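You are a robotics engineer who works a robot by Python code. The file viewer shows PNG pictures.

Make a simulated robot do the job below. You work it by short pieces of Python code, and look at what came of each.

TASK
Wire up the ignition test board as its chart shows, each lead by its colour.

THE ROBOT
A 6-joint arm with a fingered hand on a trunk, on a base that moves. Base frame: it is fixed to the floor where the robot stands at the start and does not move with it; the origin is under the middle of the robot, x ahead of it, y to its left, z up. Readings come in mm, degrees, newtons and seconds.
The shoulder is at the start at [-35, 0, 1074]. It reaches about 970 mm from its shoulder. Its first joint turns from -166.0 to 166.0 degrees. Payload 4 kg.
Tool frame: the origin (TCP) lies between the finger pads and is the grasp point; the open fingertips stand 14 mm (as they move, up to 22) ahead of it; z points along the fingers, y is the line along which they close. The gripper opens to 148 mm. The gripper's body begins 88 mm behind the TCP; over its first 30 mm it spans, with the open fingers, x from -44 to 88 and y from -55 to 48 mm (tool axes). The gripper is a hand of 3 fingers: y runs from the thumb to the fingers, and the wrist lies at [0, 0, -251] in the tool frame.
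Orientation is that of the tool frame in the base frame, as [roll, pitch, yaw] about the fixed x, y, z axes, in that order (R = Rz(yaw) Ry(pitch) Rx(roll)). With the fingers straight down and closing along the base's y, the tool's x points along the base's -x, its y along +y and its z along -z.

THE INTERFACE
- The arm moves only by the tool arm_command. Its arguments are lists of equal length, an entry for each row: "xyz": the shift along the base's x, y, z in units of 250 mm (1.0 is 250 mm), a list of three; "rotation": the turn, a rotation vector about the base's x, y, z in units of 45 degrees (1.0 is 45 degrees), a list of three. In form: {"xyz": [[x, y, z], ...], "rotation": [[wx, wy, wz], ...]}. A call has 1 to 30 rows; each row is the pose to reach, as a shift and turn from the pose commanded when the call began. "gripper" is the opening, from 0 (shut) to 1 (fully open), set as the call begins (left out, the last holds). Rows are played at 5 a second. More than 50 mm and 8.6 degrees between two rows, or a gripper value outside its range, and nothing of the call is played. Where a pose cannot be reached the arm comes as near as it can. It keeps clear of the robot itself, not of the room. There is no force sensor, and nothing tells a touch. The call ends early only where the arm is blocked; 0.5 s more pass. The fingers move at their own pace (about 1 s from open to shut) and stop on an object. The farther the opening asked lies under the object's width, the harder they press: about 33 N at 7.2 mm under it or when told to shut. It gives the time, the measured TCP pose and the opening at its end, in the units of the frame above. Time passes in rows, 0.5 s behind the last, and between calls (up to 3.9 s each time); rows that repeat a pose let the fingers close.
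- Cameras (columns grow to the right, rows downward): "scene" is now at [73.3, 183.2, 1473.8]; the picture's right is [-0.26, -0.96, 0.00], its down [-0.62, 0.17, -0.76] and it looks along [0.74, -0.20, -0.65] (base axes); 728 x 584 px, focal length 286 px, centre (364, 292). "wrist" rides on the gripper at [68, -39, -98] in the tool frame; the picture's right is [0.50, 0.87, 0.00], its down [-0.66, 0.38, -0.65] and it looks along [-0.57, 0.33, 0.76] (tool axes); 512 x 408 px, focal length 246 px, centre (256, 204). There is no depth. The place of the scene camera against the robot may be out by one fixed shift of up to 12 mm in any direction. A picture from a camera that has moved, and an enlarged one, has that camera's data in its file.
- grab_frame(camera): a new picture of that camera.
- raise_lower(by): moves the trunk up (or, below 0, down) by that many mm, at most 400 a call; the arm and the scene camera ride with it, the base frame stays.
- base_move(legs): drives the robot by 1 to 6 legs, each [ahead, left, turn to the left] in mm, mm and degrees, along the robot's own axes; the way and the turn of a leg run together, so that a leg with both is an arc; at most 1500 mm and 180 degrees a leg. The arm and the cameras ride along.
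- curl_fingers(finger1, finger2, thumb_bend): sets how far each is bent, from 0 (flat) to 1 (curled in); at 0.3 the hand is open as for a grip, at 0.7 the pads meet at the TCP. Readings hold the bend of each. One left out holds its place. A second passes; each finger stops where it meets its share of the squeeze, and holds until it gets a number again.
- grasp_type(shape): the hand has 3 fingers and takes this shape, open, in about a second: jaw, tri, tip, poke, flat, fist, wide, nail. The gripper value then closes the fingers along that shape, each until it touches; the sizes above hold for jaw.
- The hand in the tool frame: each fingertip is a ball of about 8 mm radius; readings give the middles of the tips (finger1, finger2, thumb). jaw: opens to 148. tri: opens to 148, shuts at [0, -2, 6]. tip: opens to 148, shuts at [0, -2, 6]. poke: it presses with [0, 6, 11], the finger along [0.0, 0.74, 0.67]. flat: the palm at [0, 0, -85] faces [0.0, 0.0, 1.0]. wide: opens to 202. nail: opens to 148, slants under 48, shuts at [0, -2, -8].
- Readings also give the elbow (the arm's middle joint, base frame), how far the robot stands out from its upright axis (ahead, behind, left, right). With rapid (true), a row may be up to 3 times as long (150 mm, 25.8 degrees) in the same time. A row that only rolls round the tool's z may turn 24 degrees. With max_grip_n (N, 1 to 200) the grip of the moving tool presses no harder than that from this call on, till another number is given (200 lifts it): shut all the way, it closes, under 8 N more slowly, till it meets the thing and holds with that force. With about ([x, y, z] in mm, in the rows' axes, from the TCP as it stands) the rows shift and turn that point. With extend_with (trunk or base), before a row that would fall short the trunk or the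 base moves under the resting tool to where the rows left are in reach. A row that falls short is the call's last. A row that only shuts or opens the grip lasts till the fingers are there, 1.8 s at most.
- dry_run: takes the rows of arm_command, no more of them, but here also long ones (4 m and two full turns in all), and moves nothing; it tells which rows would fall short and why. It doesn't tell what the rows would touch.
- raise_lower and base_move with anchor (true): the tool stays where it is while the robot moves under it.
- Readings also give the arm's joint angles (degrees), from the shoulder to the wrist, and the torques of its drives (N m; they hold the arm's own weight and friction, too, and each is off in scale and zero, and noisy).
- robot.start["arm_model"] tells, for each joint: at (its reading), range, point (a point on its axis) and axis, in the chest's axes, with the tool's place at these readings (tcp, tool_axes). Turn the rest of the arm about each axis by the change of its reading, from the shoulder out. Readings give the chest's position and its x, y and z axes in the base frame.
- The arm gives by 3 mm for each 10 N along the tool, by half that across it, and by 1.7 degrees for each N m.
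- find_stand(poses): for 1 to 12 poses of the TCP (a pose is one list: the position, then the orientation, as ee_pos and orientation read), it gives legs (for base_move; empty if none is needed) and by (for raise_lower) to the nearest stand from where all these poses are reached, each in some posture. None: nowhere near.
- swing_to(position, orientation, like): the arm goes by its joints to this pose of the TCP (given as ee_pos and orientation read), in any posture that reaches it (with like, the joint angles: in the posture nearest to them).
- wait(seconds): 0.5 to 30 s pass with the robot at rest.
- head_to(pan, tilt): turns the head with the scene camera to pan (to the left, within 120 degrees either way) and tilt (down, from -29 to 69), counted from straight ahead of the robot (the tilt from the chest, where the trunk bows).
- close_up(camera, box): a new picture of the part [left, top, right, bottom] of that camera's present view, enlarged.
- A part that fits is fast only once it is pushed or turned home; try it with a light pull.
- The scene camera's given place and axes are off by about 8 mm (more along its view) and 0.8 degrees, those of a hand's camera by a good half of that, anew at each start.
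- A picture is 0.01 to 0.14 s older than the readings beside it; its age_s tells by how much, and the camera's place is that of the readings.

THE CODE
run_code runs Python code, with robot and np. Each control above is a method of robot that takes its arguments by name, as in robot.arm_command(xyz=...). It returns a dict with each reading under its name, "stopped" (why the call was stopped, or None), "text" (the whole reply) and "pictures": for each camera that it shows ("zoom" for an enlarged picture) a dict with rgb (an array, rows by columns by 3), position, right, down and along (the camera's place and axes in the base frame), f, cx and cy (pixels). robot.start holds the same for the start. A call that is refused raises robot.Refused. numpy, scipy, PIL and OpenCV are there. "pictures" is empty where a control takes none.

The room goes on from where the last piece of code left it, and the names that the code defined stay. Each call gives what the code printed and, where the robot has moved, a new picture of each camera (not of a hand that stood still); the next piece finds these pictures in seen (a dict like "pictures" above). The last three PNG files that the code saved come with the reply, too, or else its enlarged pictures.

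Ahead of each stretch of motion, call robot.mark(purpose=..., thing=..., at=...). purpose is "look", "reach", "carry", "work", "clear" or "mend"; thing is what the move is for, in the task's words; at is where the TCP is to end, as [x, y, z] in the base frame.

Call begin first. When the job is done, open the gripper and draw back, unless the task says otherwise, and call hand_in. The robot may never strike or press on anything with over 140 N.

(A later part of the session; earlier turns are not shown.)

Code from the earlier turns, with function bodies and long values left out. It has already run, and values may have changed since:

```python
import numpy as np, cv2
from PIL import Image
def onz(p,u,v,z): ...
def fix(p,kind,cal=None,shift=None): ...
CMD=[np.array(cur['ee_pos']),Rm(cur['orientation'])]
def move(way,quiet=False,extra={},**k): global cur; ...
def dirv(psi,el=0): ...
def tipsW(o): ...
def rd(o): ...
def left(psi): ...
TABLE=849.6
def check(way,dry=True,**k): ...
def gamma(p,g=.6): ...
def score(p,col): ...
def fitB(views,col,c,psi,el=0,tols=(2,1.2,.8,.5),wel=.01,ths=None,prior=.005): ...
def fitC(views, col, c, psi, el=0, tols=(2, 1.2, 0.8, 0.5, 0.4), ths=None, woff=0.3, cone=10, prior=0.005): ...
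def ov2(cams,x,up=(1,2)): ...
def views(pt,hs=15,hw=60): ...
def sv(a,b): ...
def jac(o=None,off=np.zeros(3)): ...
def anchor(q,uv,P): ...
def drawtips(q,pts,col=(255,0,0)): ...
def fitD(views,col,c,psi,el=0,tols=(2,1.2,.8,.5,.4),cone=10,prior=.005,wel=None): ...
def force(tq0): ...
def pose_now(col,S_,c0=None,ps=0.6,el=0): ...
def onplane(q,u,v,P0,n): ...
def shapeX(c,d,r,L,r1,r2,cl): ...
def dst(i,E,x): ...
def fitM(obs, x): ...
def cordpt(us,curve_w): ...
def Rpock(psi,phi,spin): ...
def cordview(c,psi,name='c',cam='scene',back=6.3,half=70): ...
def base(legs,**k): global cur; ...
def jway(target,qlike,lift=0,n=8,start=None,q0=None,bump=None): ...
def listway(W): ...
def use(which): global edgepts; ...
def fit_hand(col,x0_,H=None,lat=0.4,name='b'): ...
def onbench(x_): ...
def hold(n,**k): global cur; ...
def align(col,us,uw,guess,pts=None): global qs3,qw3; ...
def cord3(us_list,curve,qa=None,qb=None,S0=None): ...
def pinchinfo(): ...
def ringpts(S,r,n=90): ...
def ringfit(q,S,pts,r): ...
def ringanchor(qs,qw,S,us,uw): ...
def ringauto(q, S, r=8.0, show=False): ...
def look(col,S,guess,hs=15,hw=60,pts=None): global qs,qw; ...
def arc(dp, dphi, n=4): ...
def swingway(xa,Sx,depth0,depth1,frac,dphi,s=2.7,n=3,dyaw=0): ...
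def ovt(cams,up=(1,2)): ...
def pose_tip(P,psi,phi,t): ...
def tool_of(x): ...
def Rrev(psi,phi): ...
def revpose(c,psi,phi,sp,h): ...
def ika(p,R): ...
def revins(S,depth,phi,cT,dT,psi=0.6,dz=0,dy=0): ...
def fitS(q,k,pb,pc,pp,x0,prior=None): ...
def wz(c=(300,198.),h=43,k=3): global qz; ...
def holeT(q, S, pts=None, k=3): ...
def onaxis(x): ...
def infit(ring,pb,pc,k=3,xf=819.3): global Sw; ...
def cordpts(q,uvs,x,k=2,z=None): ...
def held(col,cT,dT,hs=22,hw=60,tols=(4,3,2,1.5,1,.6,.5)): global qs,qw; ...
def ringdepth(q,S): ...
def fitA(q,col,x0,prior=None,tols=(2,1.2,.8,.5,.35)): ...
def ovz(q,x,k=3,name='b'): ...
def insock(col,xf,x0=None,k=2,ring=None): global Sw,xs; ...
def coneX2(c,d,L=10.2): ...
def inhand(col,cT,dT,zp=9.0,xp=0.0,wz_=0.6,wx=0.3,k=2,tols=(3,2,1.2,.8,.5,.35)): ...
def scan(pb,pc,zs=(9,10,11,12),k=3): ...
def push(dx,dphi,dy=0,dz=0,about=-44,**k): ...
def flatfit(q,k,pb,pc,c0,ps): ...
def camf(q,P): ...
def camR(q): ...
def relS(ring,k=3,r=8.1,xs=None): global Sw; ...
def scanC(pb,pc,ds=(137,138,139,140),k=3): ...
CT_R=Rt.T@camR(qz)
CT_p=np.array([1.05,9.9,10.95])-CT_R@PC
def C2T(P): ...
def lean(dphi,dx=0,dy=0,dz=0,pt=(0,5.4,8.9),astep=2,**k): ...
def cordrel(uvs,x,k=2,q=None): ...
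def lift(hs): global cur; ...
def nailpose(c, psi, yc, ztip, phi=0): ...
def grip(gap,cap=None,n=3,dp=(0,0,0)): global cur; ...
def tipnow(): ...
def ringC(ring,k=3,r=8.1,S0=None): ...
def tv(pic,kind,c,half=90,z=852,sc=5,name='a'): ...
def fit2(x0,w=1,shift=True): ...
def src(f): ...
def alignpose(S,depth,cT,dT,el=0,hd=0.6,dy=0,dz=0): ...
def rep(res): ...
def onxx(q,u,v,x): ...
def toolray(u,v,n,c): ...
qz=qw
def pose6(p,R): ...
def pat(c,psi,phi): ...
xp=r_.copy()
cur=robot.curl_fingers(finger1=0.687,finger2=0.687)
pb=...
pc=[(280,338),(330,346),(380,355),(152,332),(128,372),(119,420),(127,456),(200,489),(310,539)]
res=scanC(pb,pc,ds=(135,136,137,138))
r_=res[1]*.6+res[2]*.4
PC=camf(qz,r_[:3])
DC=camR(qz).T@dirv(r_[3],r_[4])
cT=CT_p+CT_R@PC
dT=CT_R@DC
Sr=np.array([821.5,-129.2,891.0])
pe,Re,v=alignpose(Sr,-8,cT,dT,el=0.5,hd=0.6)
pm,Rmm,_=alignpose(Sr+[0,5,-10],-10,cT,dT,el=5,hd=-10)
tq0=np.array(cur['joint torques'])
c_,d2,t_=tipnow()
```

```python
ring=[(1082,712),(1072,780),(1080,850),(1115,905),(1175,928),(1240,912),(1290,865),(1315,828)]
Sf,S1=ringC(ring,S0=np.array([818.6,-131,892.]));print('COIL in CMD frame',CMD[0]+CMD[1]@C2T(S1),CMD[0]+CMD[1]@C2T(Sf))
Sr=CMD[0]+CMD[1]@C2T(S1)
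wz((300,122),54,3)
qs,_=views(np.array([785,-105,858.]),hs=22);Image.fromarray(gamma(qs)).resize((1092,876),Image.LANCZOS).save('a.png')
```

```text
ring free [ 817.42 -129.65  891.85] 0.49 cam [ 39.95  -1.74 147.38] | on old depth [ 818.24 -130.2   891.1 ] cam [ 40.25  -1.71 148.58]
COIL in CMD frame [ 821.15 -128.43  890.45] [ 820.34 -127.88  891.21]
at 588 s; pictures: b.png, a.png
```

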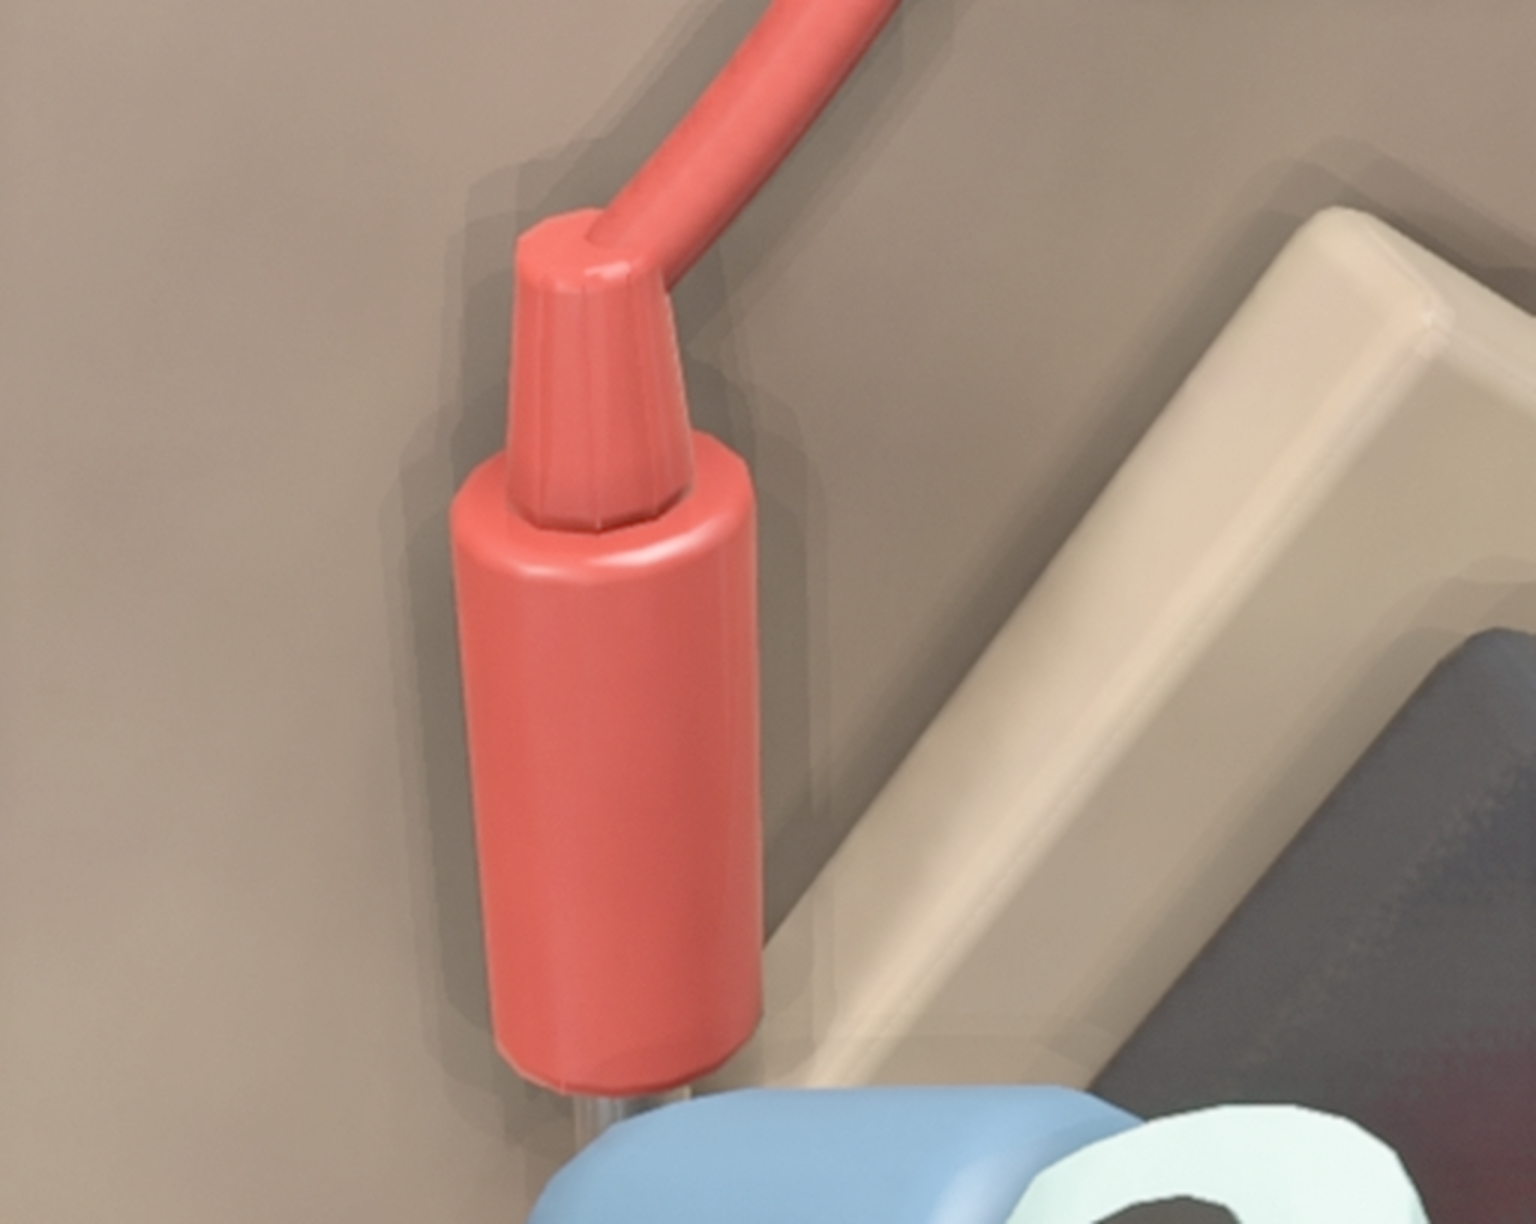

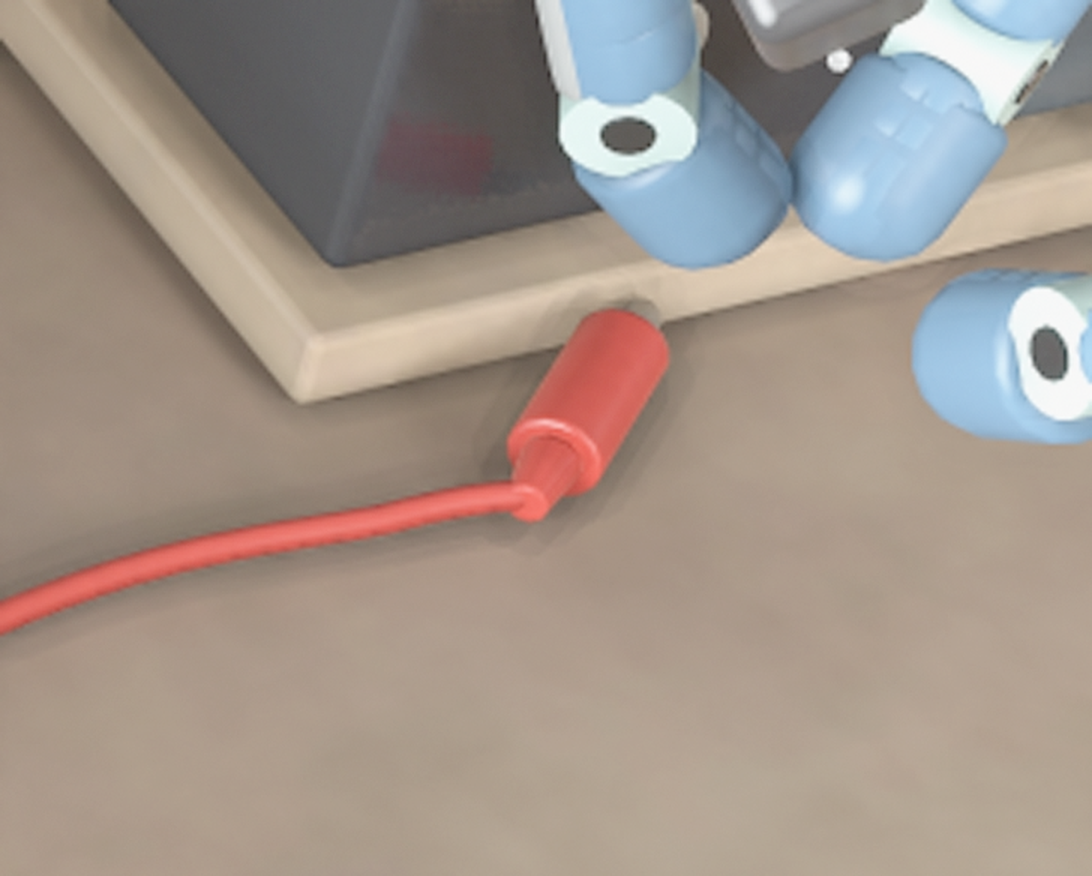

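```python
pb=[(500,453),(465,480),(451,515),(457,600),(470,750),(485,920),(496,1040),(520,1075),(565,1094),(680,1087),(735,1055),(762,1015),(761,900),(758,700),(755,520),(748,465),(705,433)]
pc=[(590,208),(548,217),(518,242),(514,320),(508,440),(672,300),(682,370),(690,420)]
x,fu=fitS(qz,3,pb,pc,[],np.array([790,-110,856,-50,0.]));print('free',x,np.sqrt((fu**2).mean()).round(2))
xr=flatfit(qz,3,pb,pc,x,x[3])
for z_ in (TABLE,TABLE+1):
    print(z_,'ledge foot',[onz(qz,u/3,v/3,z_).round(1).tolist() for u,v in [(770,942),(1050,575),(1315,215)]],'corner top',onz(qz,1437/3,318/3,z_+12).round(1),'module foot',[onz(qz,u/3,v/3,z_+12).round(1).tolist() for u,v in [(1095,1080),(1440,662)]])
print('cord',[onz(qs,u/1.5,v/1.5,TABLE+3).round(1).tolist() for u,v in [(520,495),(380,515),(200,550),(0,615)]])
print('cone end',xr[:3]-23.2*dirv(xr[3]),'tip',xr[:3]+22.2*dirv(xr[3]))
```

```text
free [ 791.46 -114.    857.43  -51.54   -0.06] 0.08
[ 792.17 -114.42  856.09  -51.62    0.19] 0.14
plug in tool [19.83  2.28 43.9 ] [-0.78  0.62  0.11] tip above bench 6.566128994749306
849.6 ledge foot [[808.3, -120.9, 849.6], [808.3, -100.3, 849.6], [808.0, -82.8, 849.6]] corner top [807.5 -82.1 861.6] module foot [[819.2, -115.6, 861.6], [818.7, -92.8, 861.6]]
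850.6 ledge foot [[807.6, -120.5, 850.6], [807.7, -100.0, 850.6], [807.3, -82.7, 850.6]] corner top [806.8 -82.  862.6] module foot [[818.3, -115.2, 862.6], [817.9, -92.6, 862.6]]
cord [[781.4, -100.4, 852.6], [783.3, -81.2, 852.6], [784.1, -55.8, 852.6], [780.9, -25.6, 852.6]]
cone end [777.76 -96.23 856.09] tip [ 805.95 -131.82  856.09]
at 588 s; pictures: none, as the robot has not moved
```

```python
OFF=np.array([2.7,1.9,-0.8])
def f1pose(P,psi,phi,t=np.array([16.8,9.8,6.2])):
    R=Rrev(psi,phi);return np.array(P,float)+OFF-R@t,R
robot.mark(purpose='mend',thing='red lead, first plug: slide it clear of the ledge',at=[float(a) for a in f1pose([776,-116,TABLE+11],-30,8)[0]])
cur=robot.curl_fingers(finger1=0.643,finger2=0.632);rd(cur)
w=[f1pose([791,-98,TABLE+34],-22,17),f1pose([794,-90,TABLE+23],-36,20),f1pose([794.3,-90,TABLE+11.8],-36,20)]
o=move(w,step=7,astep=5.5);rd(cur);print(tipsW(cur)-[0,0,TABLE])
tq0=np.array(cur['joint torques'])
wz((290,196),70,2)
```

```text
589.4 [0.64, 0.63, 0.43] [[16.6, 8.7, 5.8], [-16.5, 9.7, 6.1], [-0.1, -31.0, -8.3]]
t 591.7 pos [775.8, -97.0, 863.6] err [-2.16 -1.97  0.53] aerr [0.06 0.08 0.1 ] 
 q [25.5, 40.2, 0.0, 80.9, 0.5, 30.6, 11.3] tips [[16.6, 8.7, 5.8], [-17.6, 10.4, 6.7], [-0.1, -31.0, -8.3]] [0.64, 0.63, 0.43] base [200.5, 203.5, 0.4] chest [134.1, 202.5, 1079.2]
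591.7 [0.64, 0.63, 0.43] [[16.6, 8.7, 5.8], [-17.6, 10.4, 6.7], [-0.1, -31.0, -8.3]]
[[ 793.76  -89.51   11.51]
 [ 775.25 -118.33   11.24]
 [ 749.84  -78.33   11.25]]
at 592 s; pictures: scene, wrist, b.png
```

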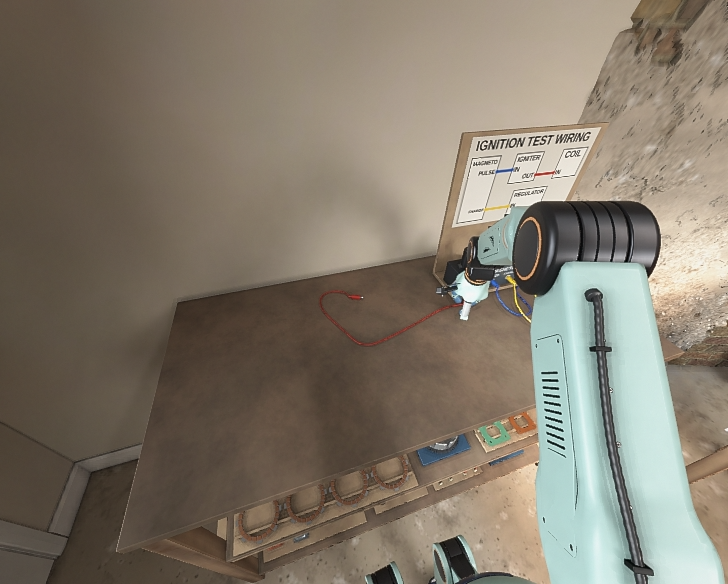

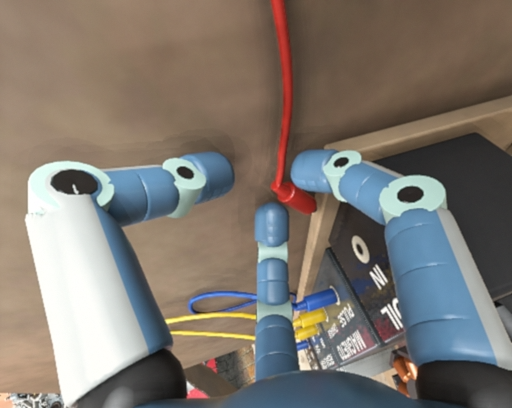

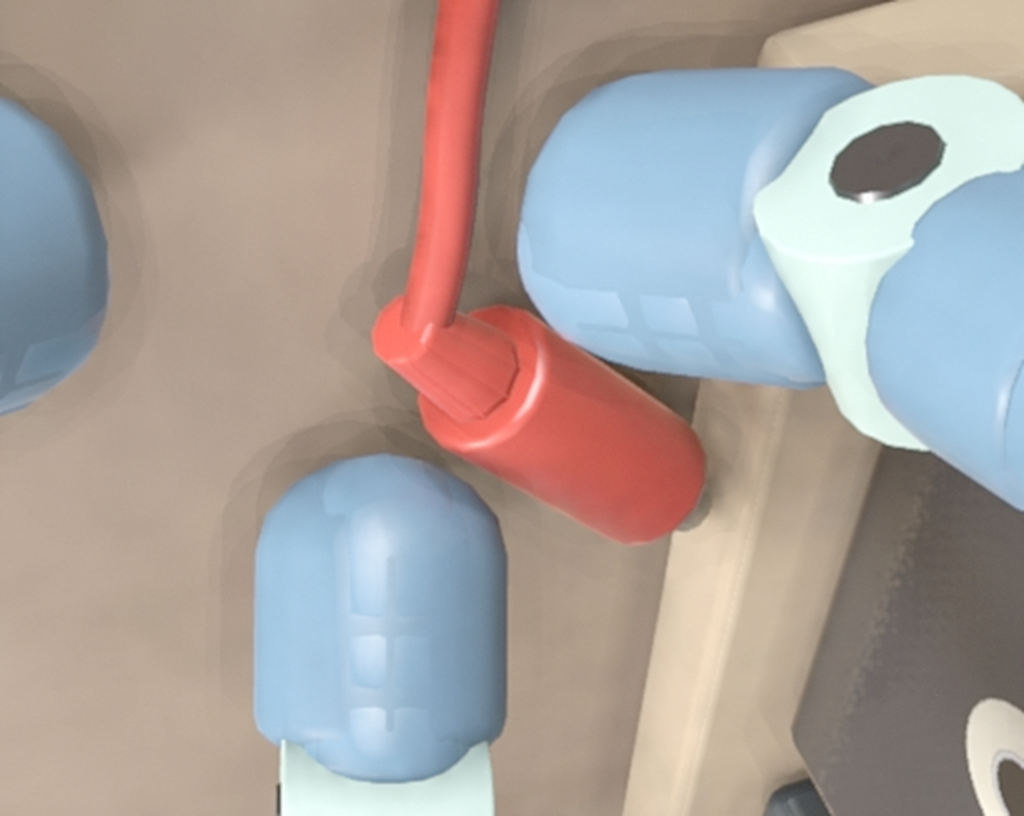

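```python
w=[f1pose([794,-106,TABLE+11.2],-36,20),f1pose([784,-113,TABLE+11.0],-36,15),f1pose([768,-118,TABLE+11.0],-36,4)]
o=move(w,step=4.5,astep=3.5);rd(cur);print('F',force(tq0),tipsW(cur)-[0,0,TABLE])
tq0=np.array(cur['joint torques'])
wz((290,190),54,3)
```

```text
t 594.2 pos [750.8, -125.5, 865.5] err [-1.77 -1.81  0.2 ] aerr [-0.02  0.14 -0.  ] 
 q [30.0, 48.1, 0.0, 62.3, 5.1, 57.3, 4.2] tips [[16.6, 8.7, 5.8], [-17.6, 10.4, 6.7], [-0.1, -31.0, -8.3]] [0.64, 0.63, 0.43] base [200.5, 203.5, 0.4] chest [134.1, 202.5, 1079.2]
594.2 [0.64, 0.63, 0.43] [[16.6, 8.7, 5.8], [-17.6, 10.4, 6.7], [-0.1, -31.0, -8.3]]
F [-1.2  0.2  2.8] [[ 767.89 -117.41   10.68]
 [ 749.21 -146.11    9.95]
 [ 725.27 -107.06   22.07]]
at 594 s; pictures: scene, wrist, b.png
```

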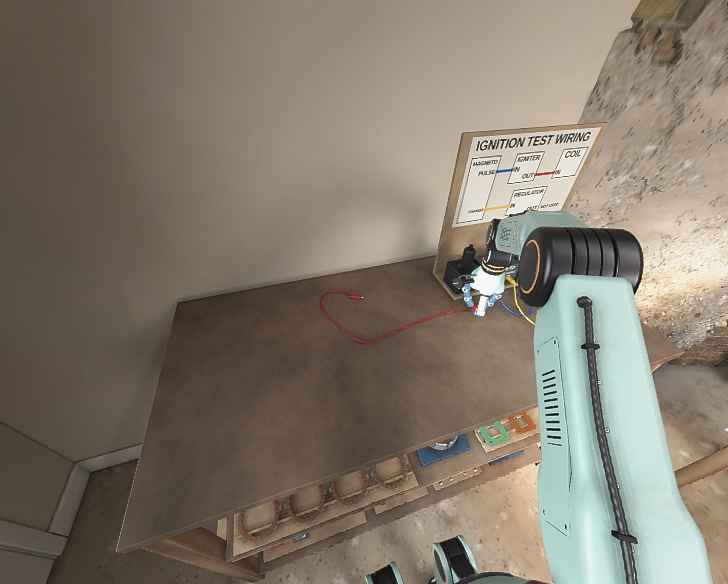

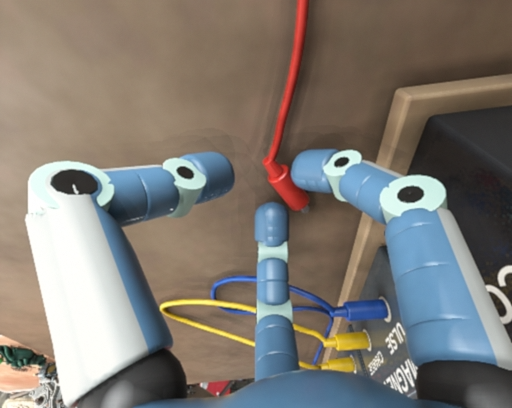

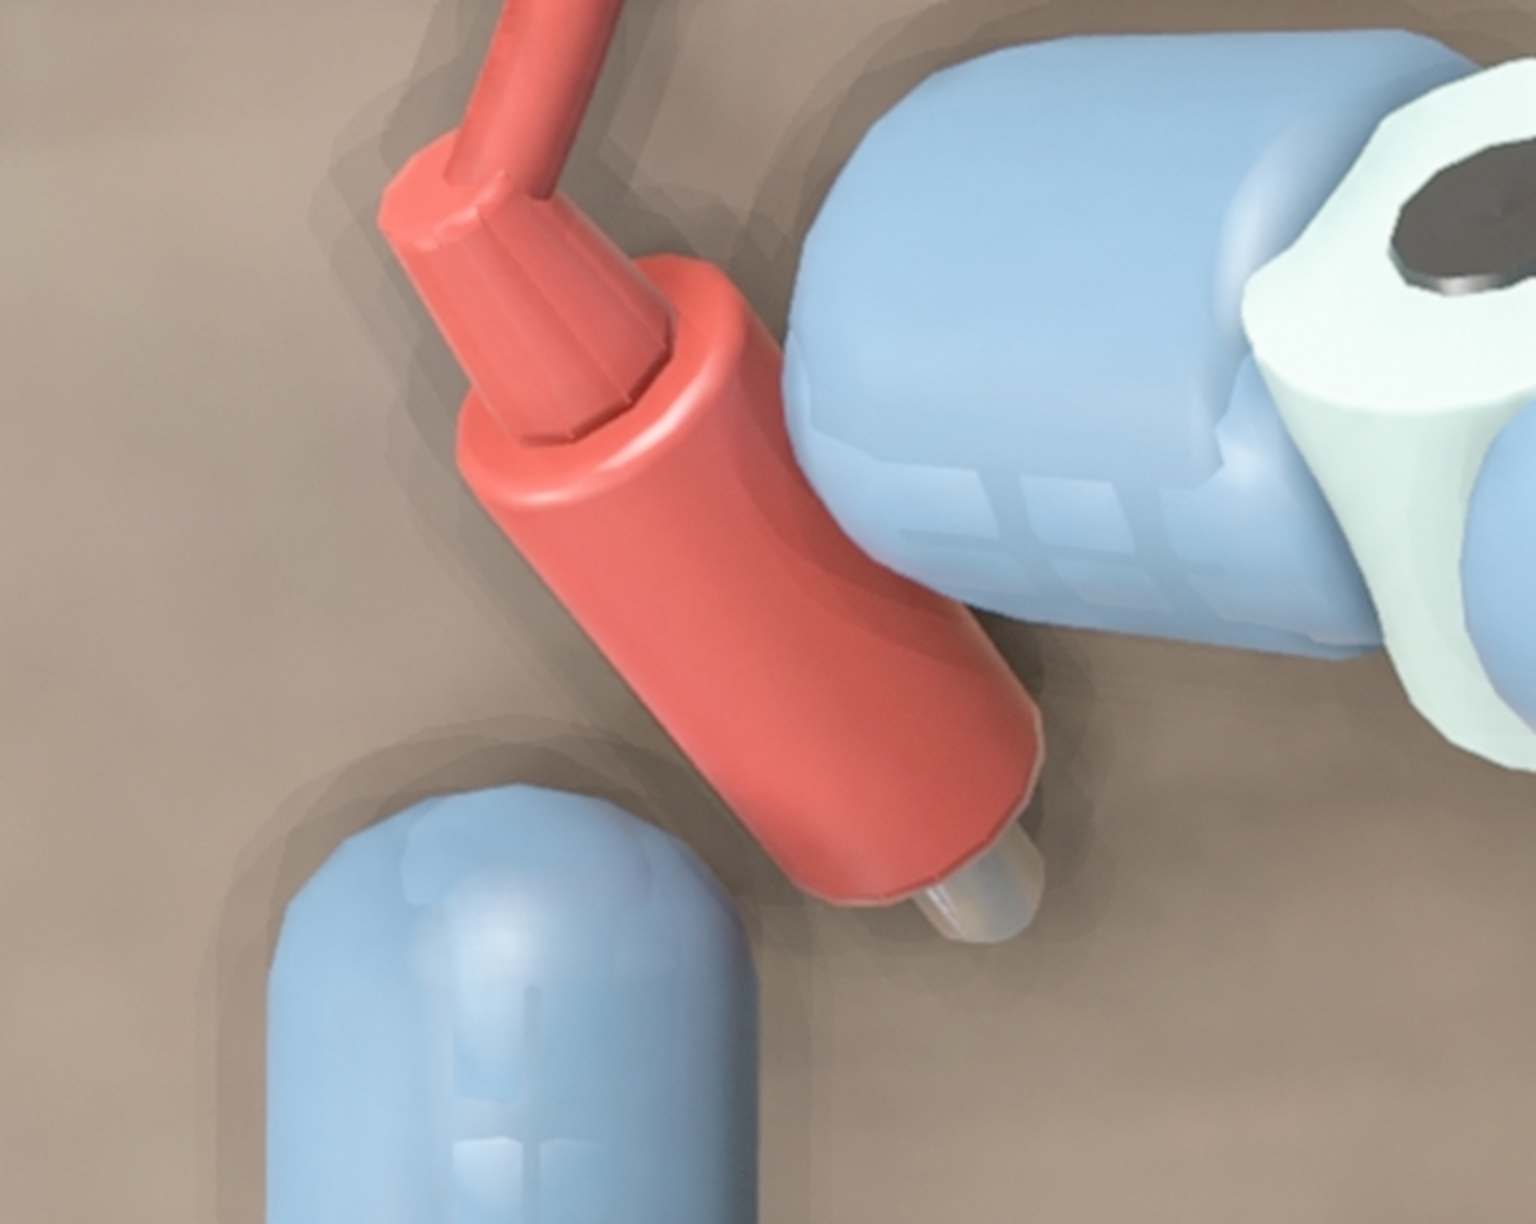

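```python
pb=[(637,260),(675,253),(715,265),(745,298),(778,348),(470,388),(458,425),(460,470),(510,535),(600,645),(700,765),(780,866),(800,887),(840,903),(900,898),(960,868),(1010,820),(1038,770),(1041,720),(1000,655)]
pc=[(455,131),(410,157),(382,190),(380,225),(420,298),(462,372),(565,197),(620,250)]
x0=np.array([757,-127,856,-60,0.]);res=scanC(pb,pc,ds=(137,138,139));rep(res)
xr=flatfit(qz,3,pb,pc,x0,-60)
fw=fix(robot.grab_frame(camera='wrist')['pictures']['wrist'],'wrist')
print('cord w',[onz(fw,u,v,TABLE+4.5).round(1).tolist() for u,v in [(272,158),(282,120),(295,70),(303,2)]])
```

```text
None [-61.28  -0.24] 0.078 cam [ 18.43  -8.51 136.08] tool [3.41 9.02 9.23] cone end [ 13.35 -11.88   7.62] tip-S [ 770.34 -147.8   856.46]
137 [-61.04   0.74] 0.082 cam [ 18.55  -8.57 136.97] tool [3.01 9.39 9.95] cone end [ 12.86 -11.58   8.73] tip-S [ 770.52 -148.33  856.14]
138 [-60.76   1.84] 0.098 cam [ 18.67  -8.64 137.94] tool [ 2.57  9.78 10.73] cone end [ 12.31 -11.26   9.95] tip-S [ 770.72 -148.89  855.82]
139 [-60.47   3.01] 0.12 cam [ 18.79  -8.71 138.92] tool [ 2.12 10.18 11.51] cone end [ 11.75 -10.93  11.2 ] tip-S [ 770.91 -149.44  855.52]
[ 759.67 -128.33  856.55] yaw -25.4 pitch down 4.0
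[ 759.77 -128.91  855.86] yaw -25.2 pitch down 3.0
[ 759.88 -129.53  855.11] yaw -24.9 pitch down 1.9
[ 759.98 -130.15  854.36] yaw -24.5 pitch down 0.8
[ 759.73 -128.71  856.06  -61.23   -0.18] 0.1
plug in tool [ 2.67  8.45 10.04] [-0.43  0.9   0.07] tip above bench 6.3838480036723695
cord w [[751.2, -109.0, 854.1], [756.7, -89.6, 854.1], [762.3, -69.5, 854.1], [764.8, -48.7, 854.1]]
at 594 s; pictures: none, as the robot has not moved
```

```python
cT=C2T(xr[:3]);Pw=CMD[0]+CMD[1]@cT
R=Rrev(-60.5,0);p=Pw-R@np.array([1.2,11.0,9.5]);print(p,CMD[0])
robot.mark(purpose='reach',thing='red lead, first plug',at=[float(a) for a in p])
o=move([(p*.5+CMD[0]*.5+[0,0,1],Rrev(-48,2)),(p,R)],step=3,astep=6.5,extra={'max_grip_n':8});h=tipsW(cur)[:2,2].mean()-TABLE;print('F',force(tq0),h)
tq0=np.array(cur['joint torques'])
wz((288,190),54,3)
```

```text
[ 755.97 -117.99  865.73] [ 752.57 -123.69  865.3 ]
t 595.6 pos [753.8, -120.0, 866.2] err [-2.17 -2.01  0.47] aerr [-0.05  0.09 -0.1 ] 
 q [29.6, 51.4, 0.0, 55.3, 5.1, 65.0, 29.4] tips [[16.6, 8.7, 5.8], [-17.6, 10.4, 6.7], [-0.1, -31.0, -8.3]] [0.64, 0.63, 0.43] base [200.5, 203.5, 0.4] chest [134.0, 202.5, 1079.2]
F [-0.2  0.8  1.5] 10.350882183474937
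at 596 s; pictures: scene, wrist, b.png
```

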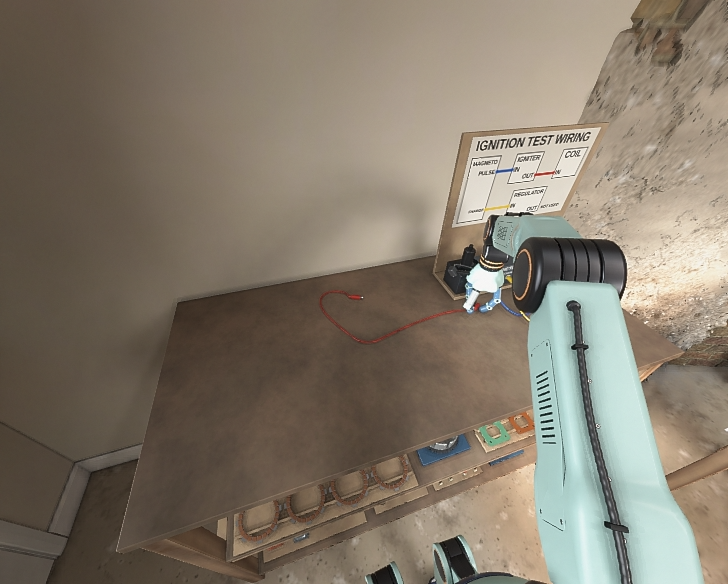

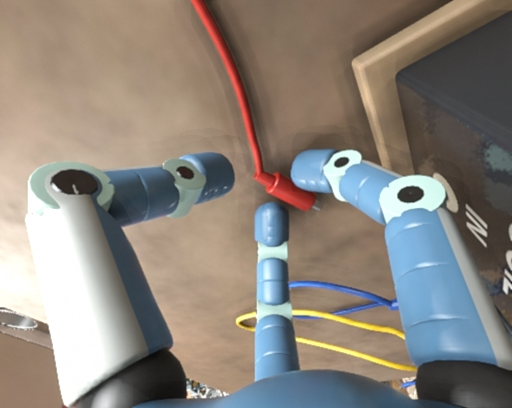

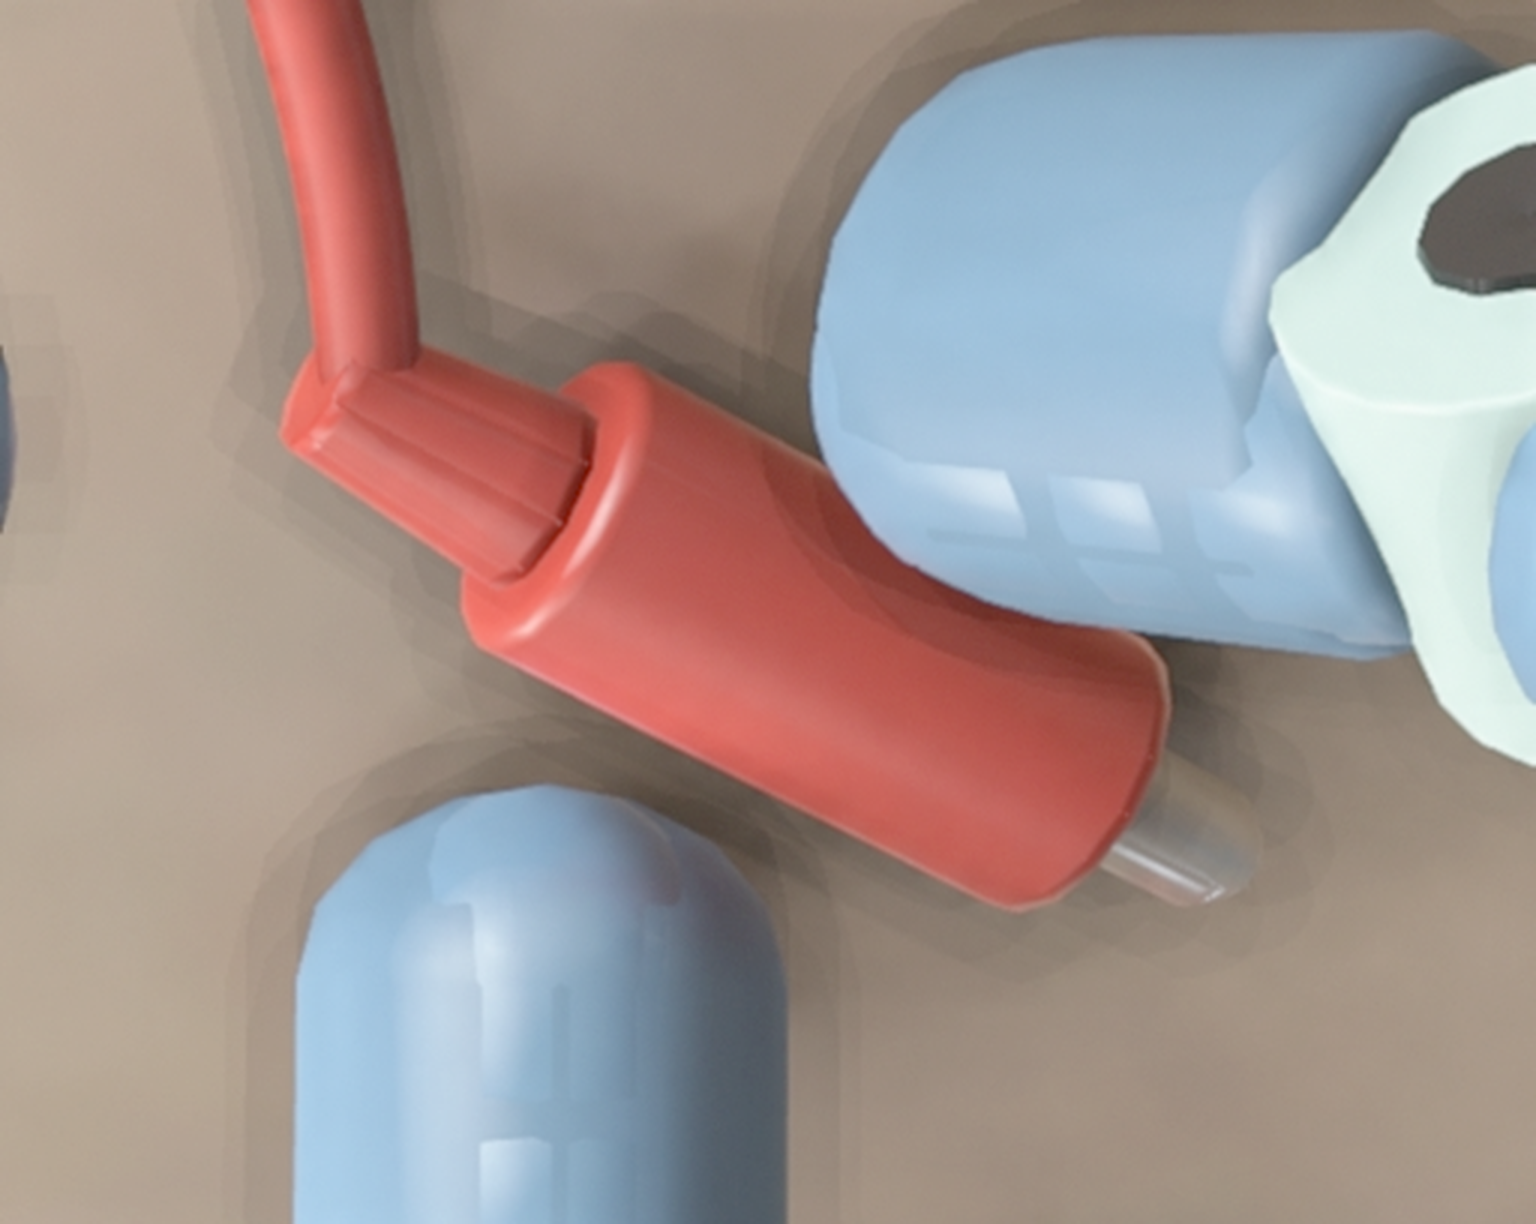

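```python
pb=[(560,388),(588,367),(625,362),(650,372),(730,414),(815,458),(463,578),(463,612),(478,641),(560,685),(700,756),(850,833),(970,895),(1015,911),(1055,899),(1095,863),(1135,805),(1162,745),(1169,695),(1155,655)]
pc=[(428,345),(490,367),(550,389),(312,355),(290,390),(280,428),(293,448),(370,502),(455,559)]
x0=xr.copy();res=scanC(pb,pc,ds=(137,138,139));rep(res)
```

```text
None [-62.07   0.01] 0.104 cam [ 19.84  -6.66 137.87] tool [ 1.91 11.53  9.39] cone end [  2.55 -11.66   9.37] tip-S [ 769.72 -148.87  856.65]
137 [-62.89  -1.51] 0.106 cam [ 19.73  -6.61 137.03] tool [ 2.3  11.19  8.72] cone end [  3.27 -11.98   8.09] tip-S [ 769.6  -148.52  856.73]
138 [-61.92   0.27] 0.102 cam [ 19.85  -6.67 138.  ] tool [ 1.85 11.59  9.49] cone end [  2.43 -11.6    9.58] tip-S [ 769.74 -148.92  856.65]
139 [-60.73   2.44] 0.106 cam [ 19.97  -6.73 138.97] tool [ 1.4  11.98 10.27] cone end [  1.49 -11.2   11.24] tip-S [ 769.94 -149.24  856.71]
[ 759.32 -129.26  856.65] yaw -1.6 pitch down 0.0
[ 759.49 -128.76  857.32] yaw -2.4 pitch down 1.6
[ 759.29 -129.33  856.54] yaw -1.4 pitch down -0.2
[ 759.09 -129.9   855.77] yaw -0.2 pitch down -2.4
at 596 s; pictures: none, as the robot has not moved
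```

```python
o=move([(CMD[0]+CMD[1]@np.array([0.4,0,0.5]),CMD[1])],step=3,quiet=True);print('F',force(tq0),tipsW(cur)[:2,2]-TABLE)
cur=robot.curl_fingers(finger1=0.68,finger2=0.68);rd(cur);print('F',force(tq0),cur['ee_pos'])
robot.mark(purpose='carry',thing='red lead, first plug to the ledge under COIL IN',at=[783.,-145.,869.])
lift((1,2.2,3.6,5.2))
wz((288,190),54,3)
```

```text
F [-0.4 -0.9 -0.2] [10.89 10.05]
597.2 [0.67, 0.66, 0.43] [[11.4, 5.7, 6.4], [-12.7, 6.9, 7.5], [-0.1, -31.0, -8.3]]
F [-0.6 -0.2 -1.7] [753.1, -120.1, 867.0]
598.4 [0.67, 0.67, 0.43] [[11.0, 5.7, 7.0], [-11.6, 6.3, 7.3], [-0.1, -31.0, -8.3]]
[752.5, -119.6, 870.9] F [-0.4 -0.8 -0.5]
[[ 764.88 -119.16   14.29]
 [ 745.5  -130.81   14.03]
 [ 737.15  -92.65   29.55]]
at 598 s; pictures: scene, wrist, b.png
```

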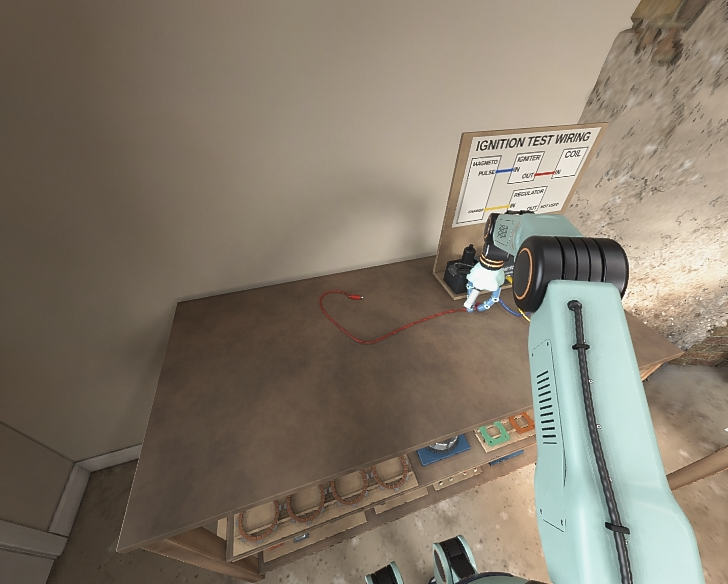

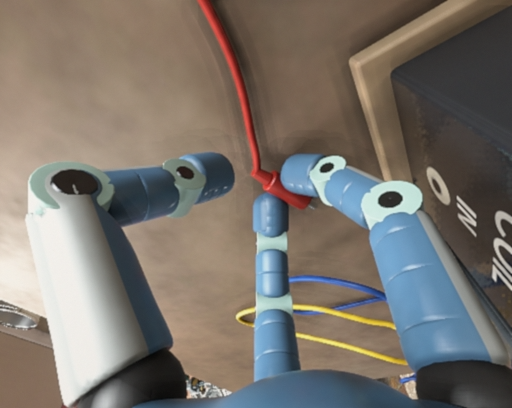

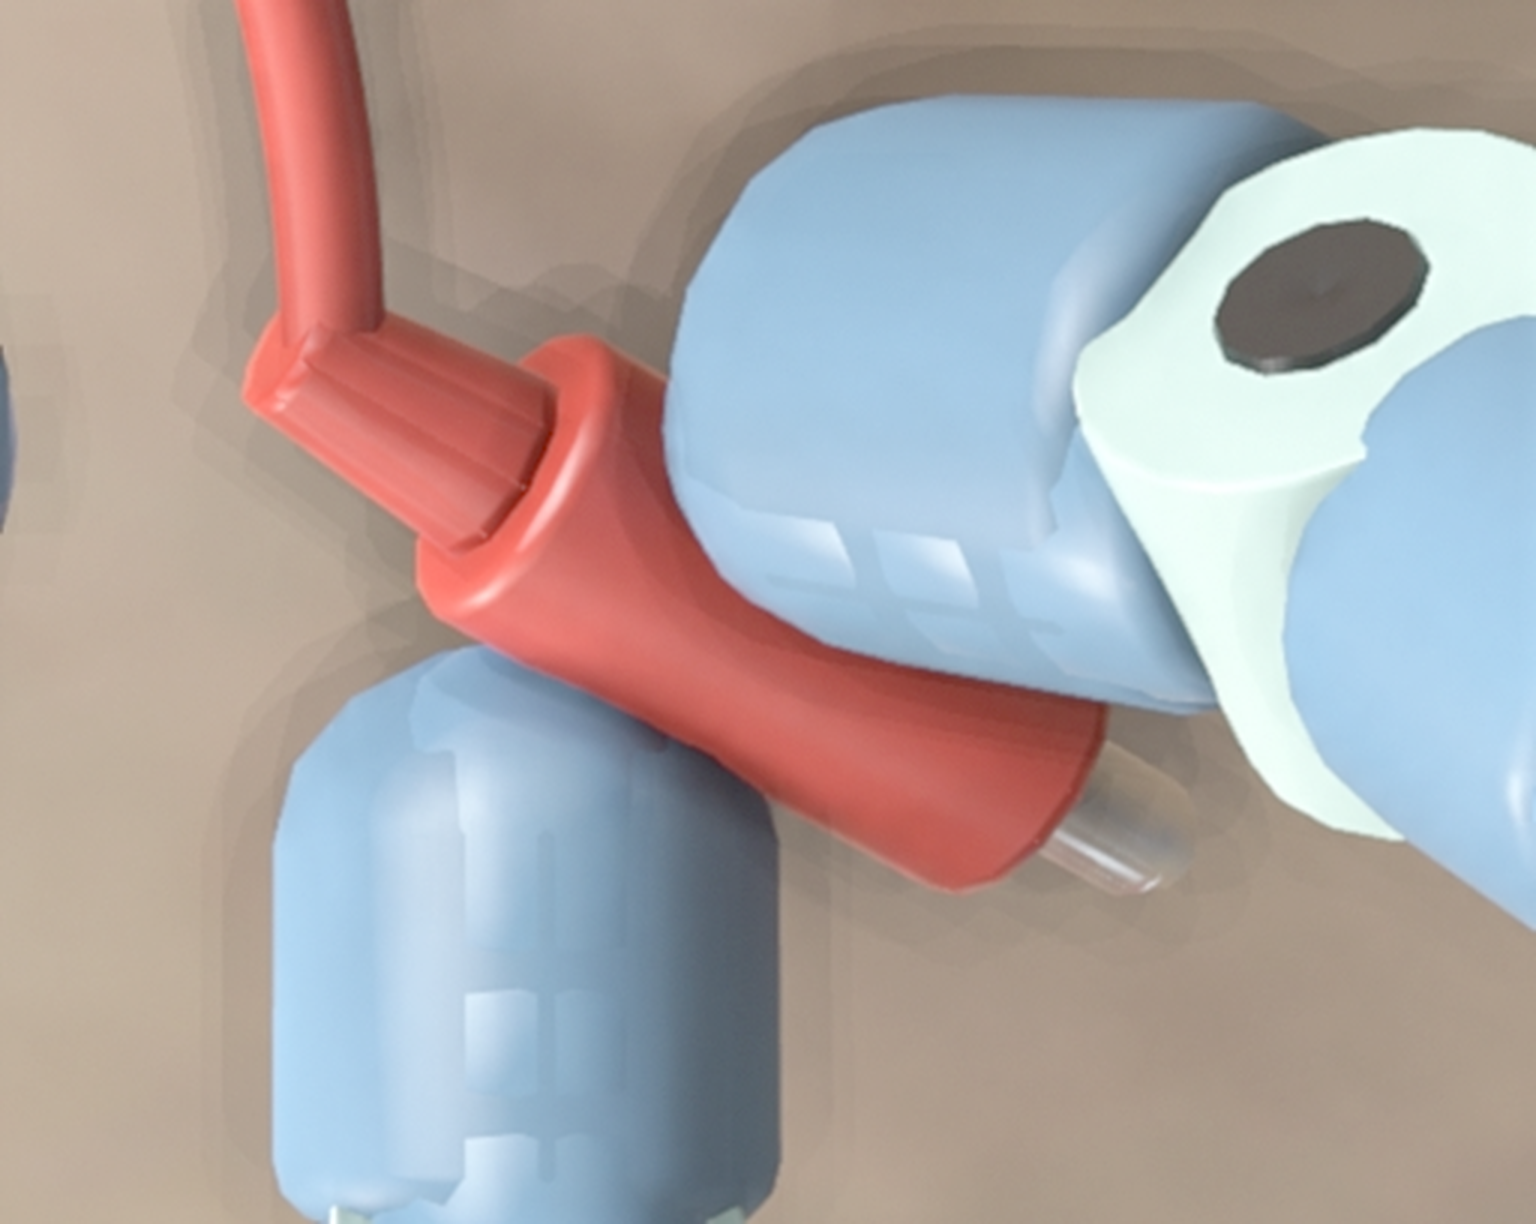

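```python
pb=[(520,362),(550,341),(588,335),(610,347),(660,376),(418,545),(417,580),(432,612),(470,639),(780,803),(860,846),(925,882),(958,891),(995,880),(1035,845),(1075,795),(1100,745),(1107,712)]
pc=[(392,314),(450,338),(510,363),(277,317),(254,352),(243,390),(255,410),(330,466),(410,526)]
x0=xr+[0,0,4,0,0];res=scanC(pb,pc,ds=(138,139,140));rep(res)
r_=res[2];PC=camf(qz,r_[:3]);DC=camR(qz).T@dirv(r_[3],r_[4]);cT=CT_p+CT_R@PC;dT=CT_R@DC
offc=np.array([-2.9,-2.3,1.2]);print(r_[:3]-(CMD[0]+CMD[1]@cT))
yw=np.degrees(np.arctan2(dT[0],dT[1]))
w=[pat([747,-130,860.5],-52-yw,0),pat([771,-142,862.5],-29-yw,8),pat([791.5,-148,865.5],-9-yw,19)]
check(w,step=7,astep=5,dry=False)
o=move(w,step=7,astep=5);print(tipsW(cur)-[0,0,TABLE])
tq0=np.array(cur['joint torques'])
wz((292,190),54,3)
```

```text
None [-64.44  -0.84] 0.107 cam [ 17.97  -7.55 139.01] tool [ 0.9   9.95 10.83] cone end [  2.56 -13.18  10.42] tip-S [ 767.43 -148.69  861.23]
138 [-65.28  -2.46] 0.109 cam [ 17.87  -7.49 138.03] tool [ 1.36  9.56 10.04] cone end [  3.36 -13.53   8.98] tip-S [ 767.34 -148.24  861.38]
139 [-64.44  -0.85] 0.105 cam [ 17.97  -7.55 139.  ] tool [ 0.9   9.95 10.82] cone end [  2.57 -13.18  10.41] tip-S [ 767.43 -148.69  861.23]
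140 [-63.45   1.04] 0.109 cam [ 18.07  -7.61 139.98] tool [ 0.45 10.34 11.6 ] cone end [  1.71 -12.82  11.96] tip-S [ 767.57 -149.08  861.19]
[ 757.85 -128.67  861.56] yaw -4.1 pitch down 1.0
[ 758.07 -128.09  862.34] yaw -4.9 pitch down 2.6
[ 757.86 -128.66  861.56] yaw -4.1 pitch down 1.0
[ 757.65 -129.23  860.79] yaw -3.1 pitch down -0.9
[-4.15 -2.65  1.95]
q min [ 30.  46.  56.   5.  42. -41.   0.] max [33. 51. 69. 21. 65. 27.  0.] end [ 33.  46.  69.  21.  42. -41.   0.] maxstep 7.644076960470837
t 601.2 pos [779.7, -147.2, 872.3] err [-1.74 -1.7   1.01] aerr [-0.28  0.23 -0.22] 
 q [33.6, 45.5, 0.0, 69.6, 20.7, 41.6, -40.7] tips [[11.5, 6.2, 7.6], [-11.6, 6.3, 7.3], [-0.1, -31.0, -8.3]] [0.67, 0.67, 0.43] base [200.5, 203.5, 0.4] chest [134.1, 202.5, 1079.2]
[[ 789.01 -136.51   17.44]
 [ 786.95 -159.52   17.88]
 [ 747.8  -144.46   20.57]]
at 602 s; pictures: scene, wrist, b.png
```

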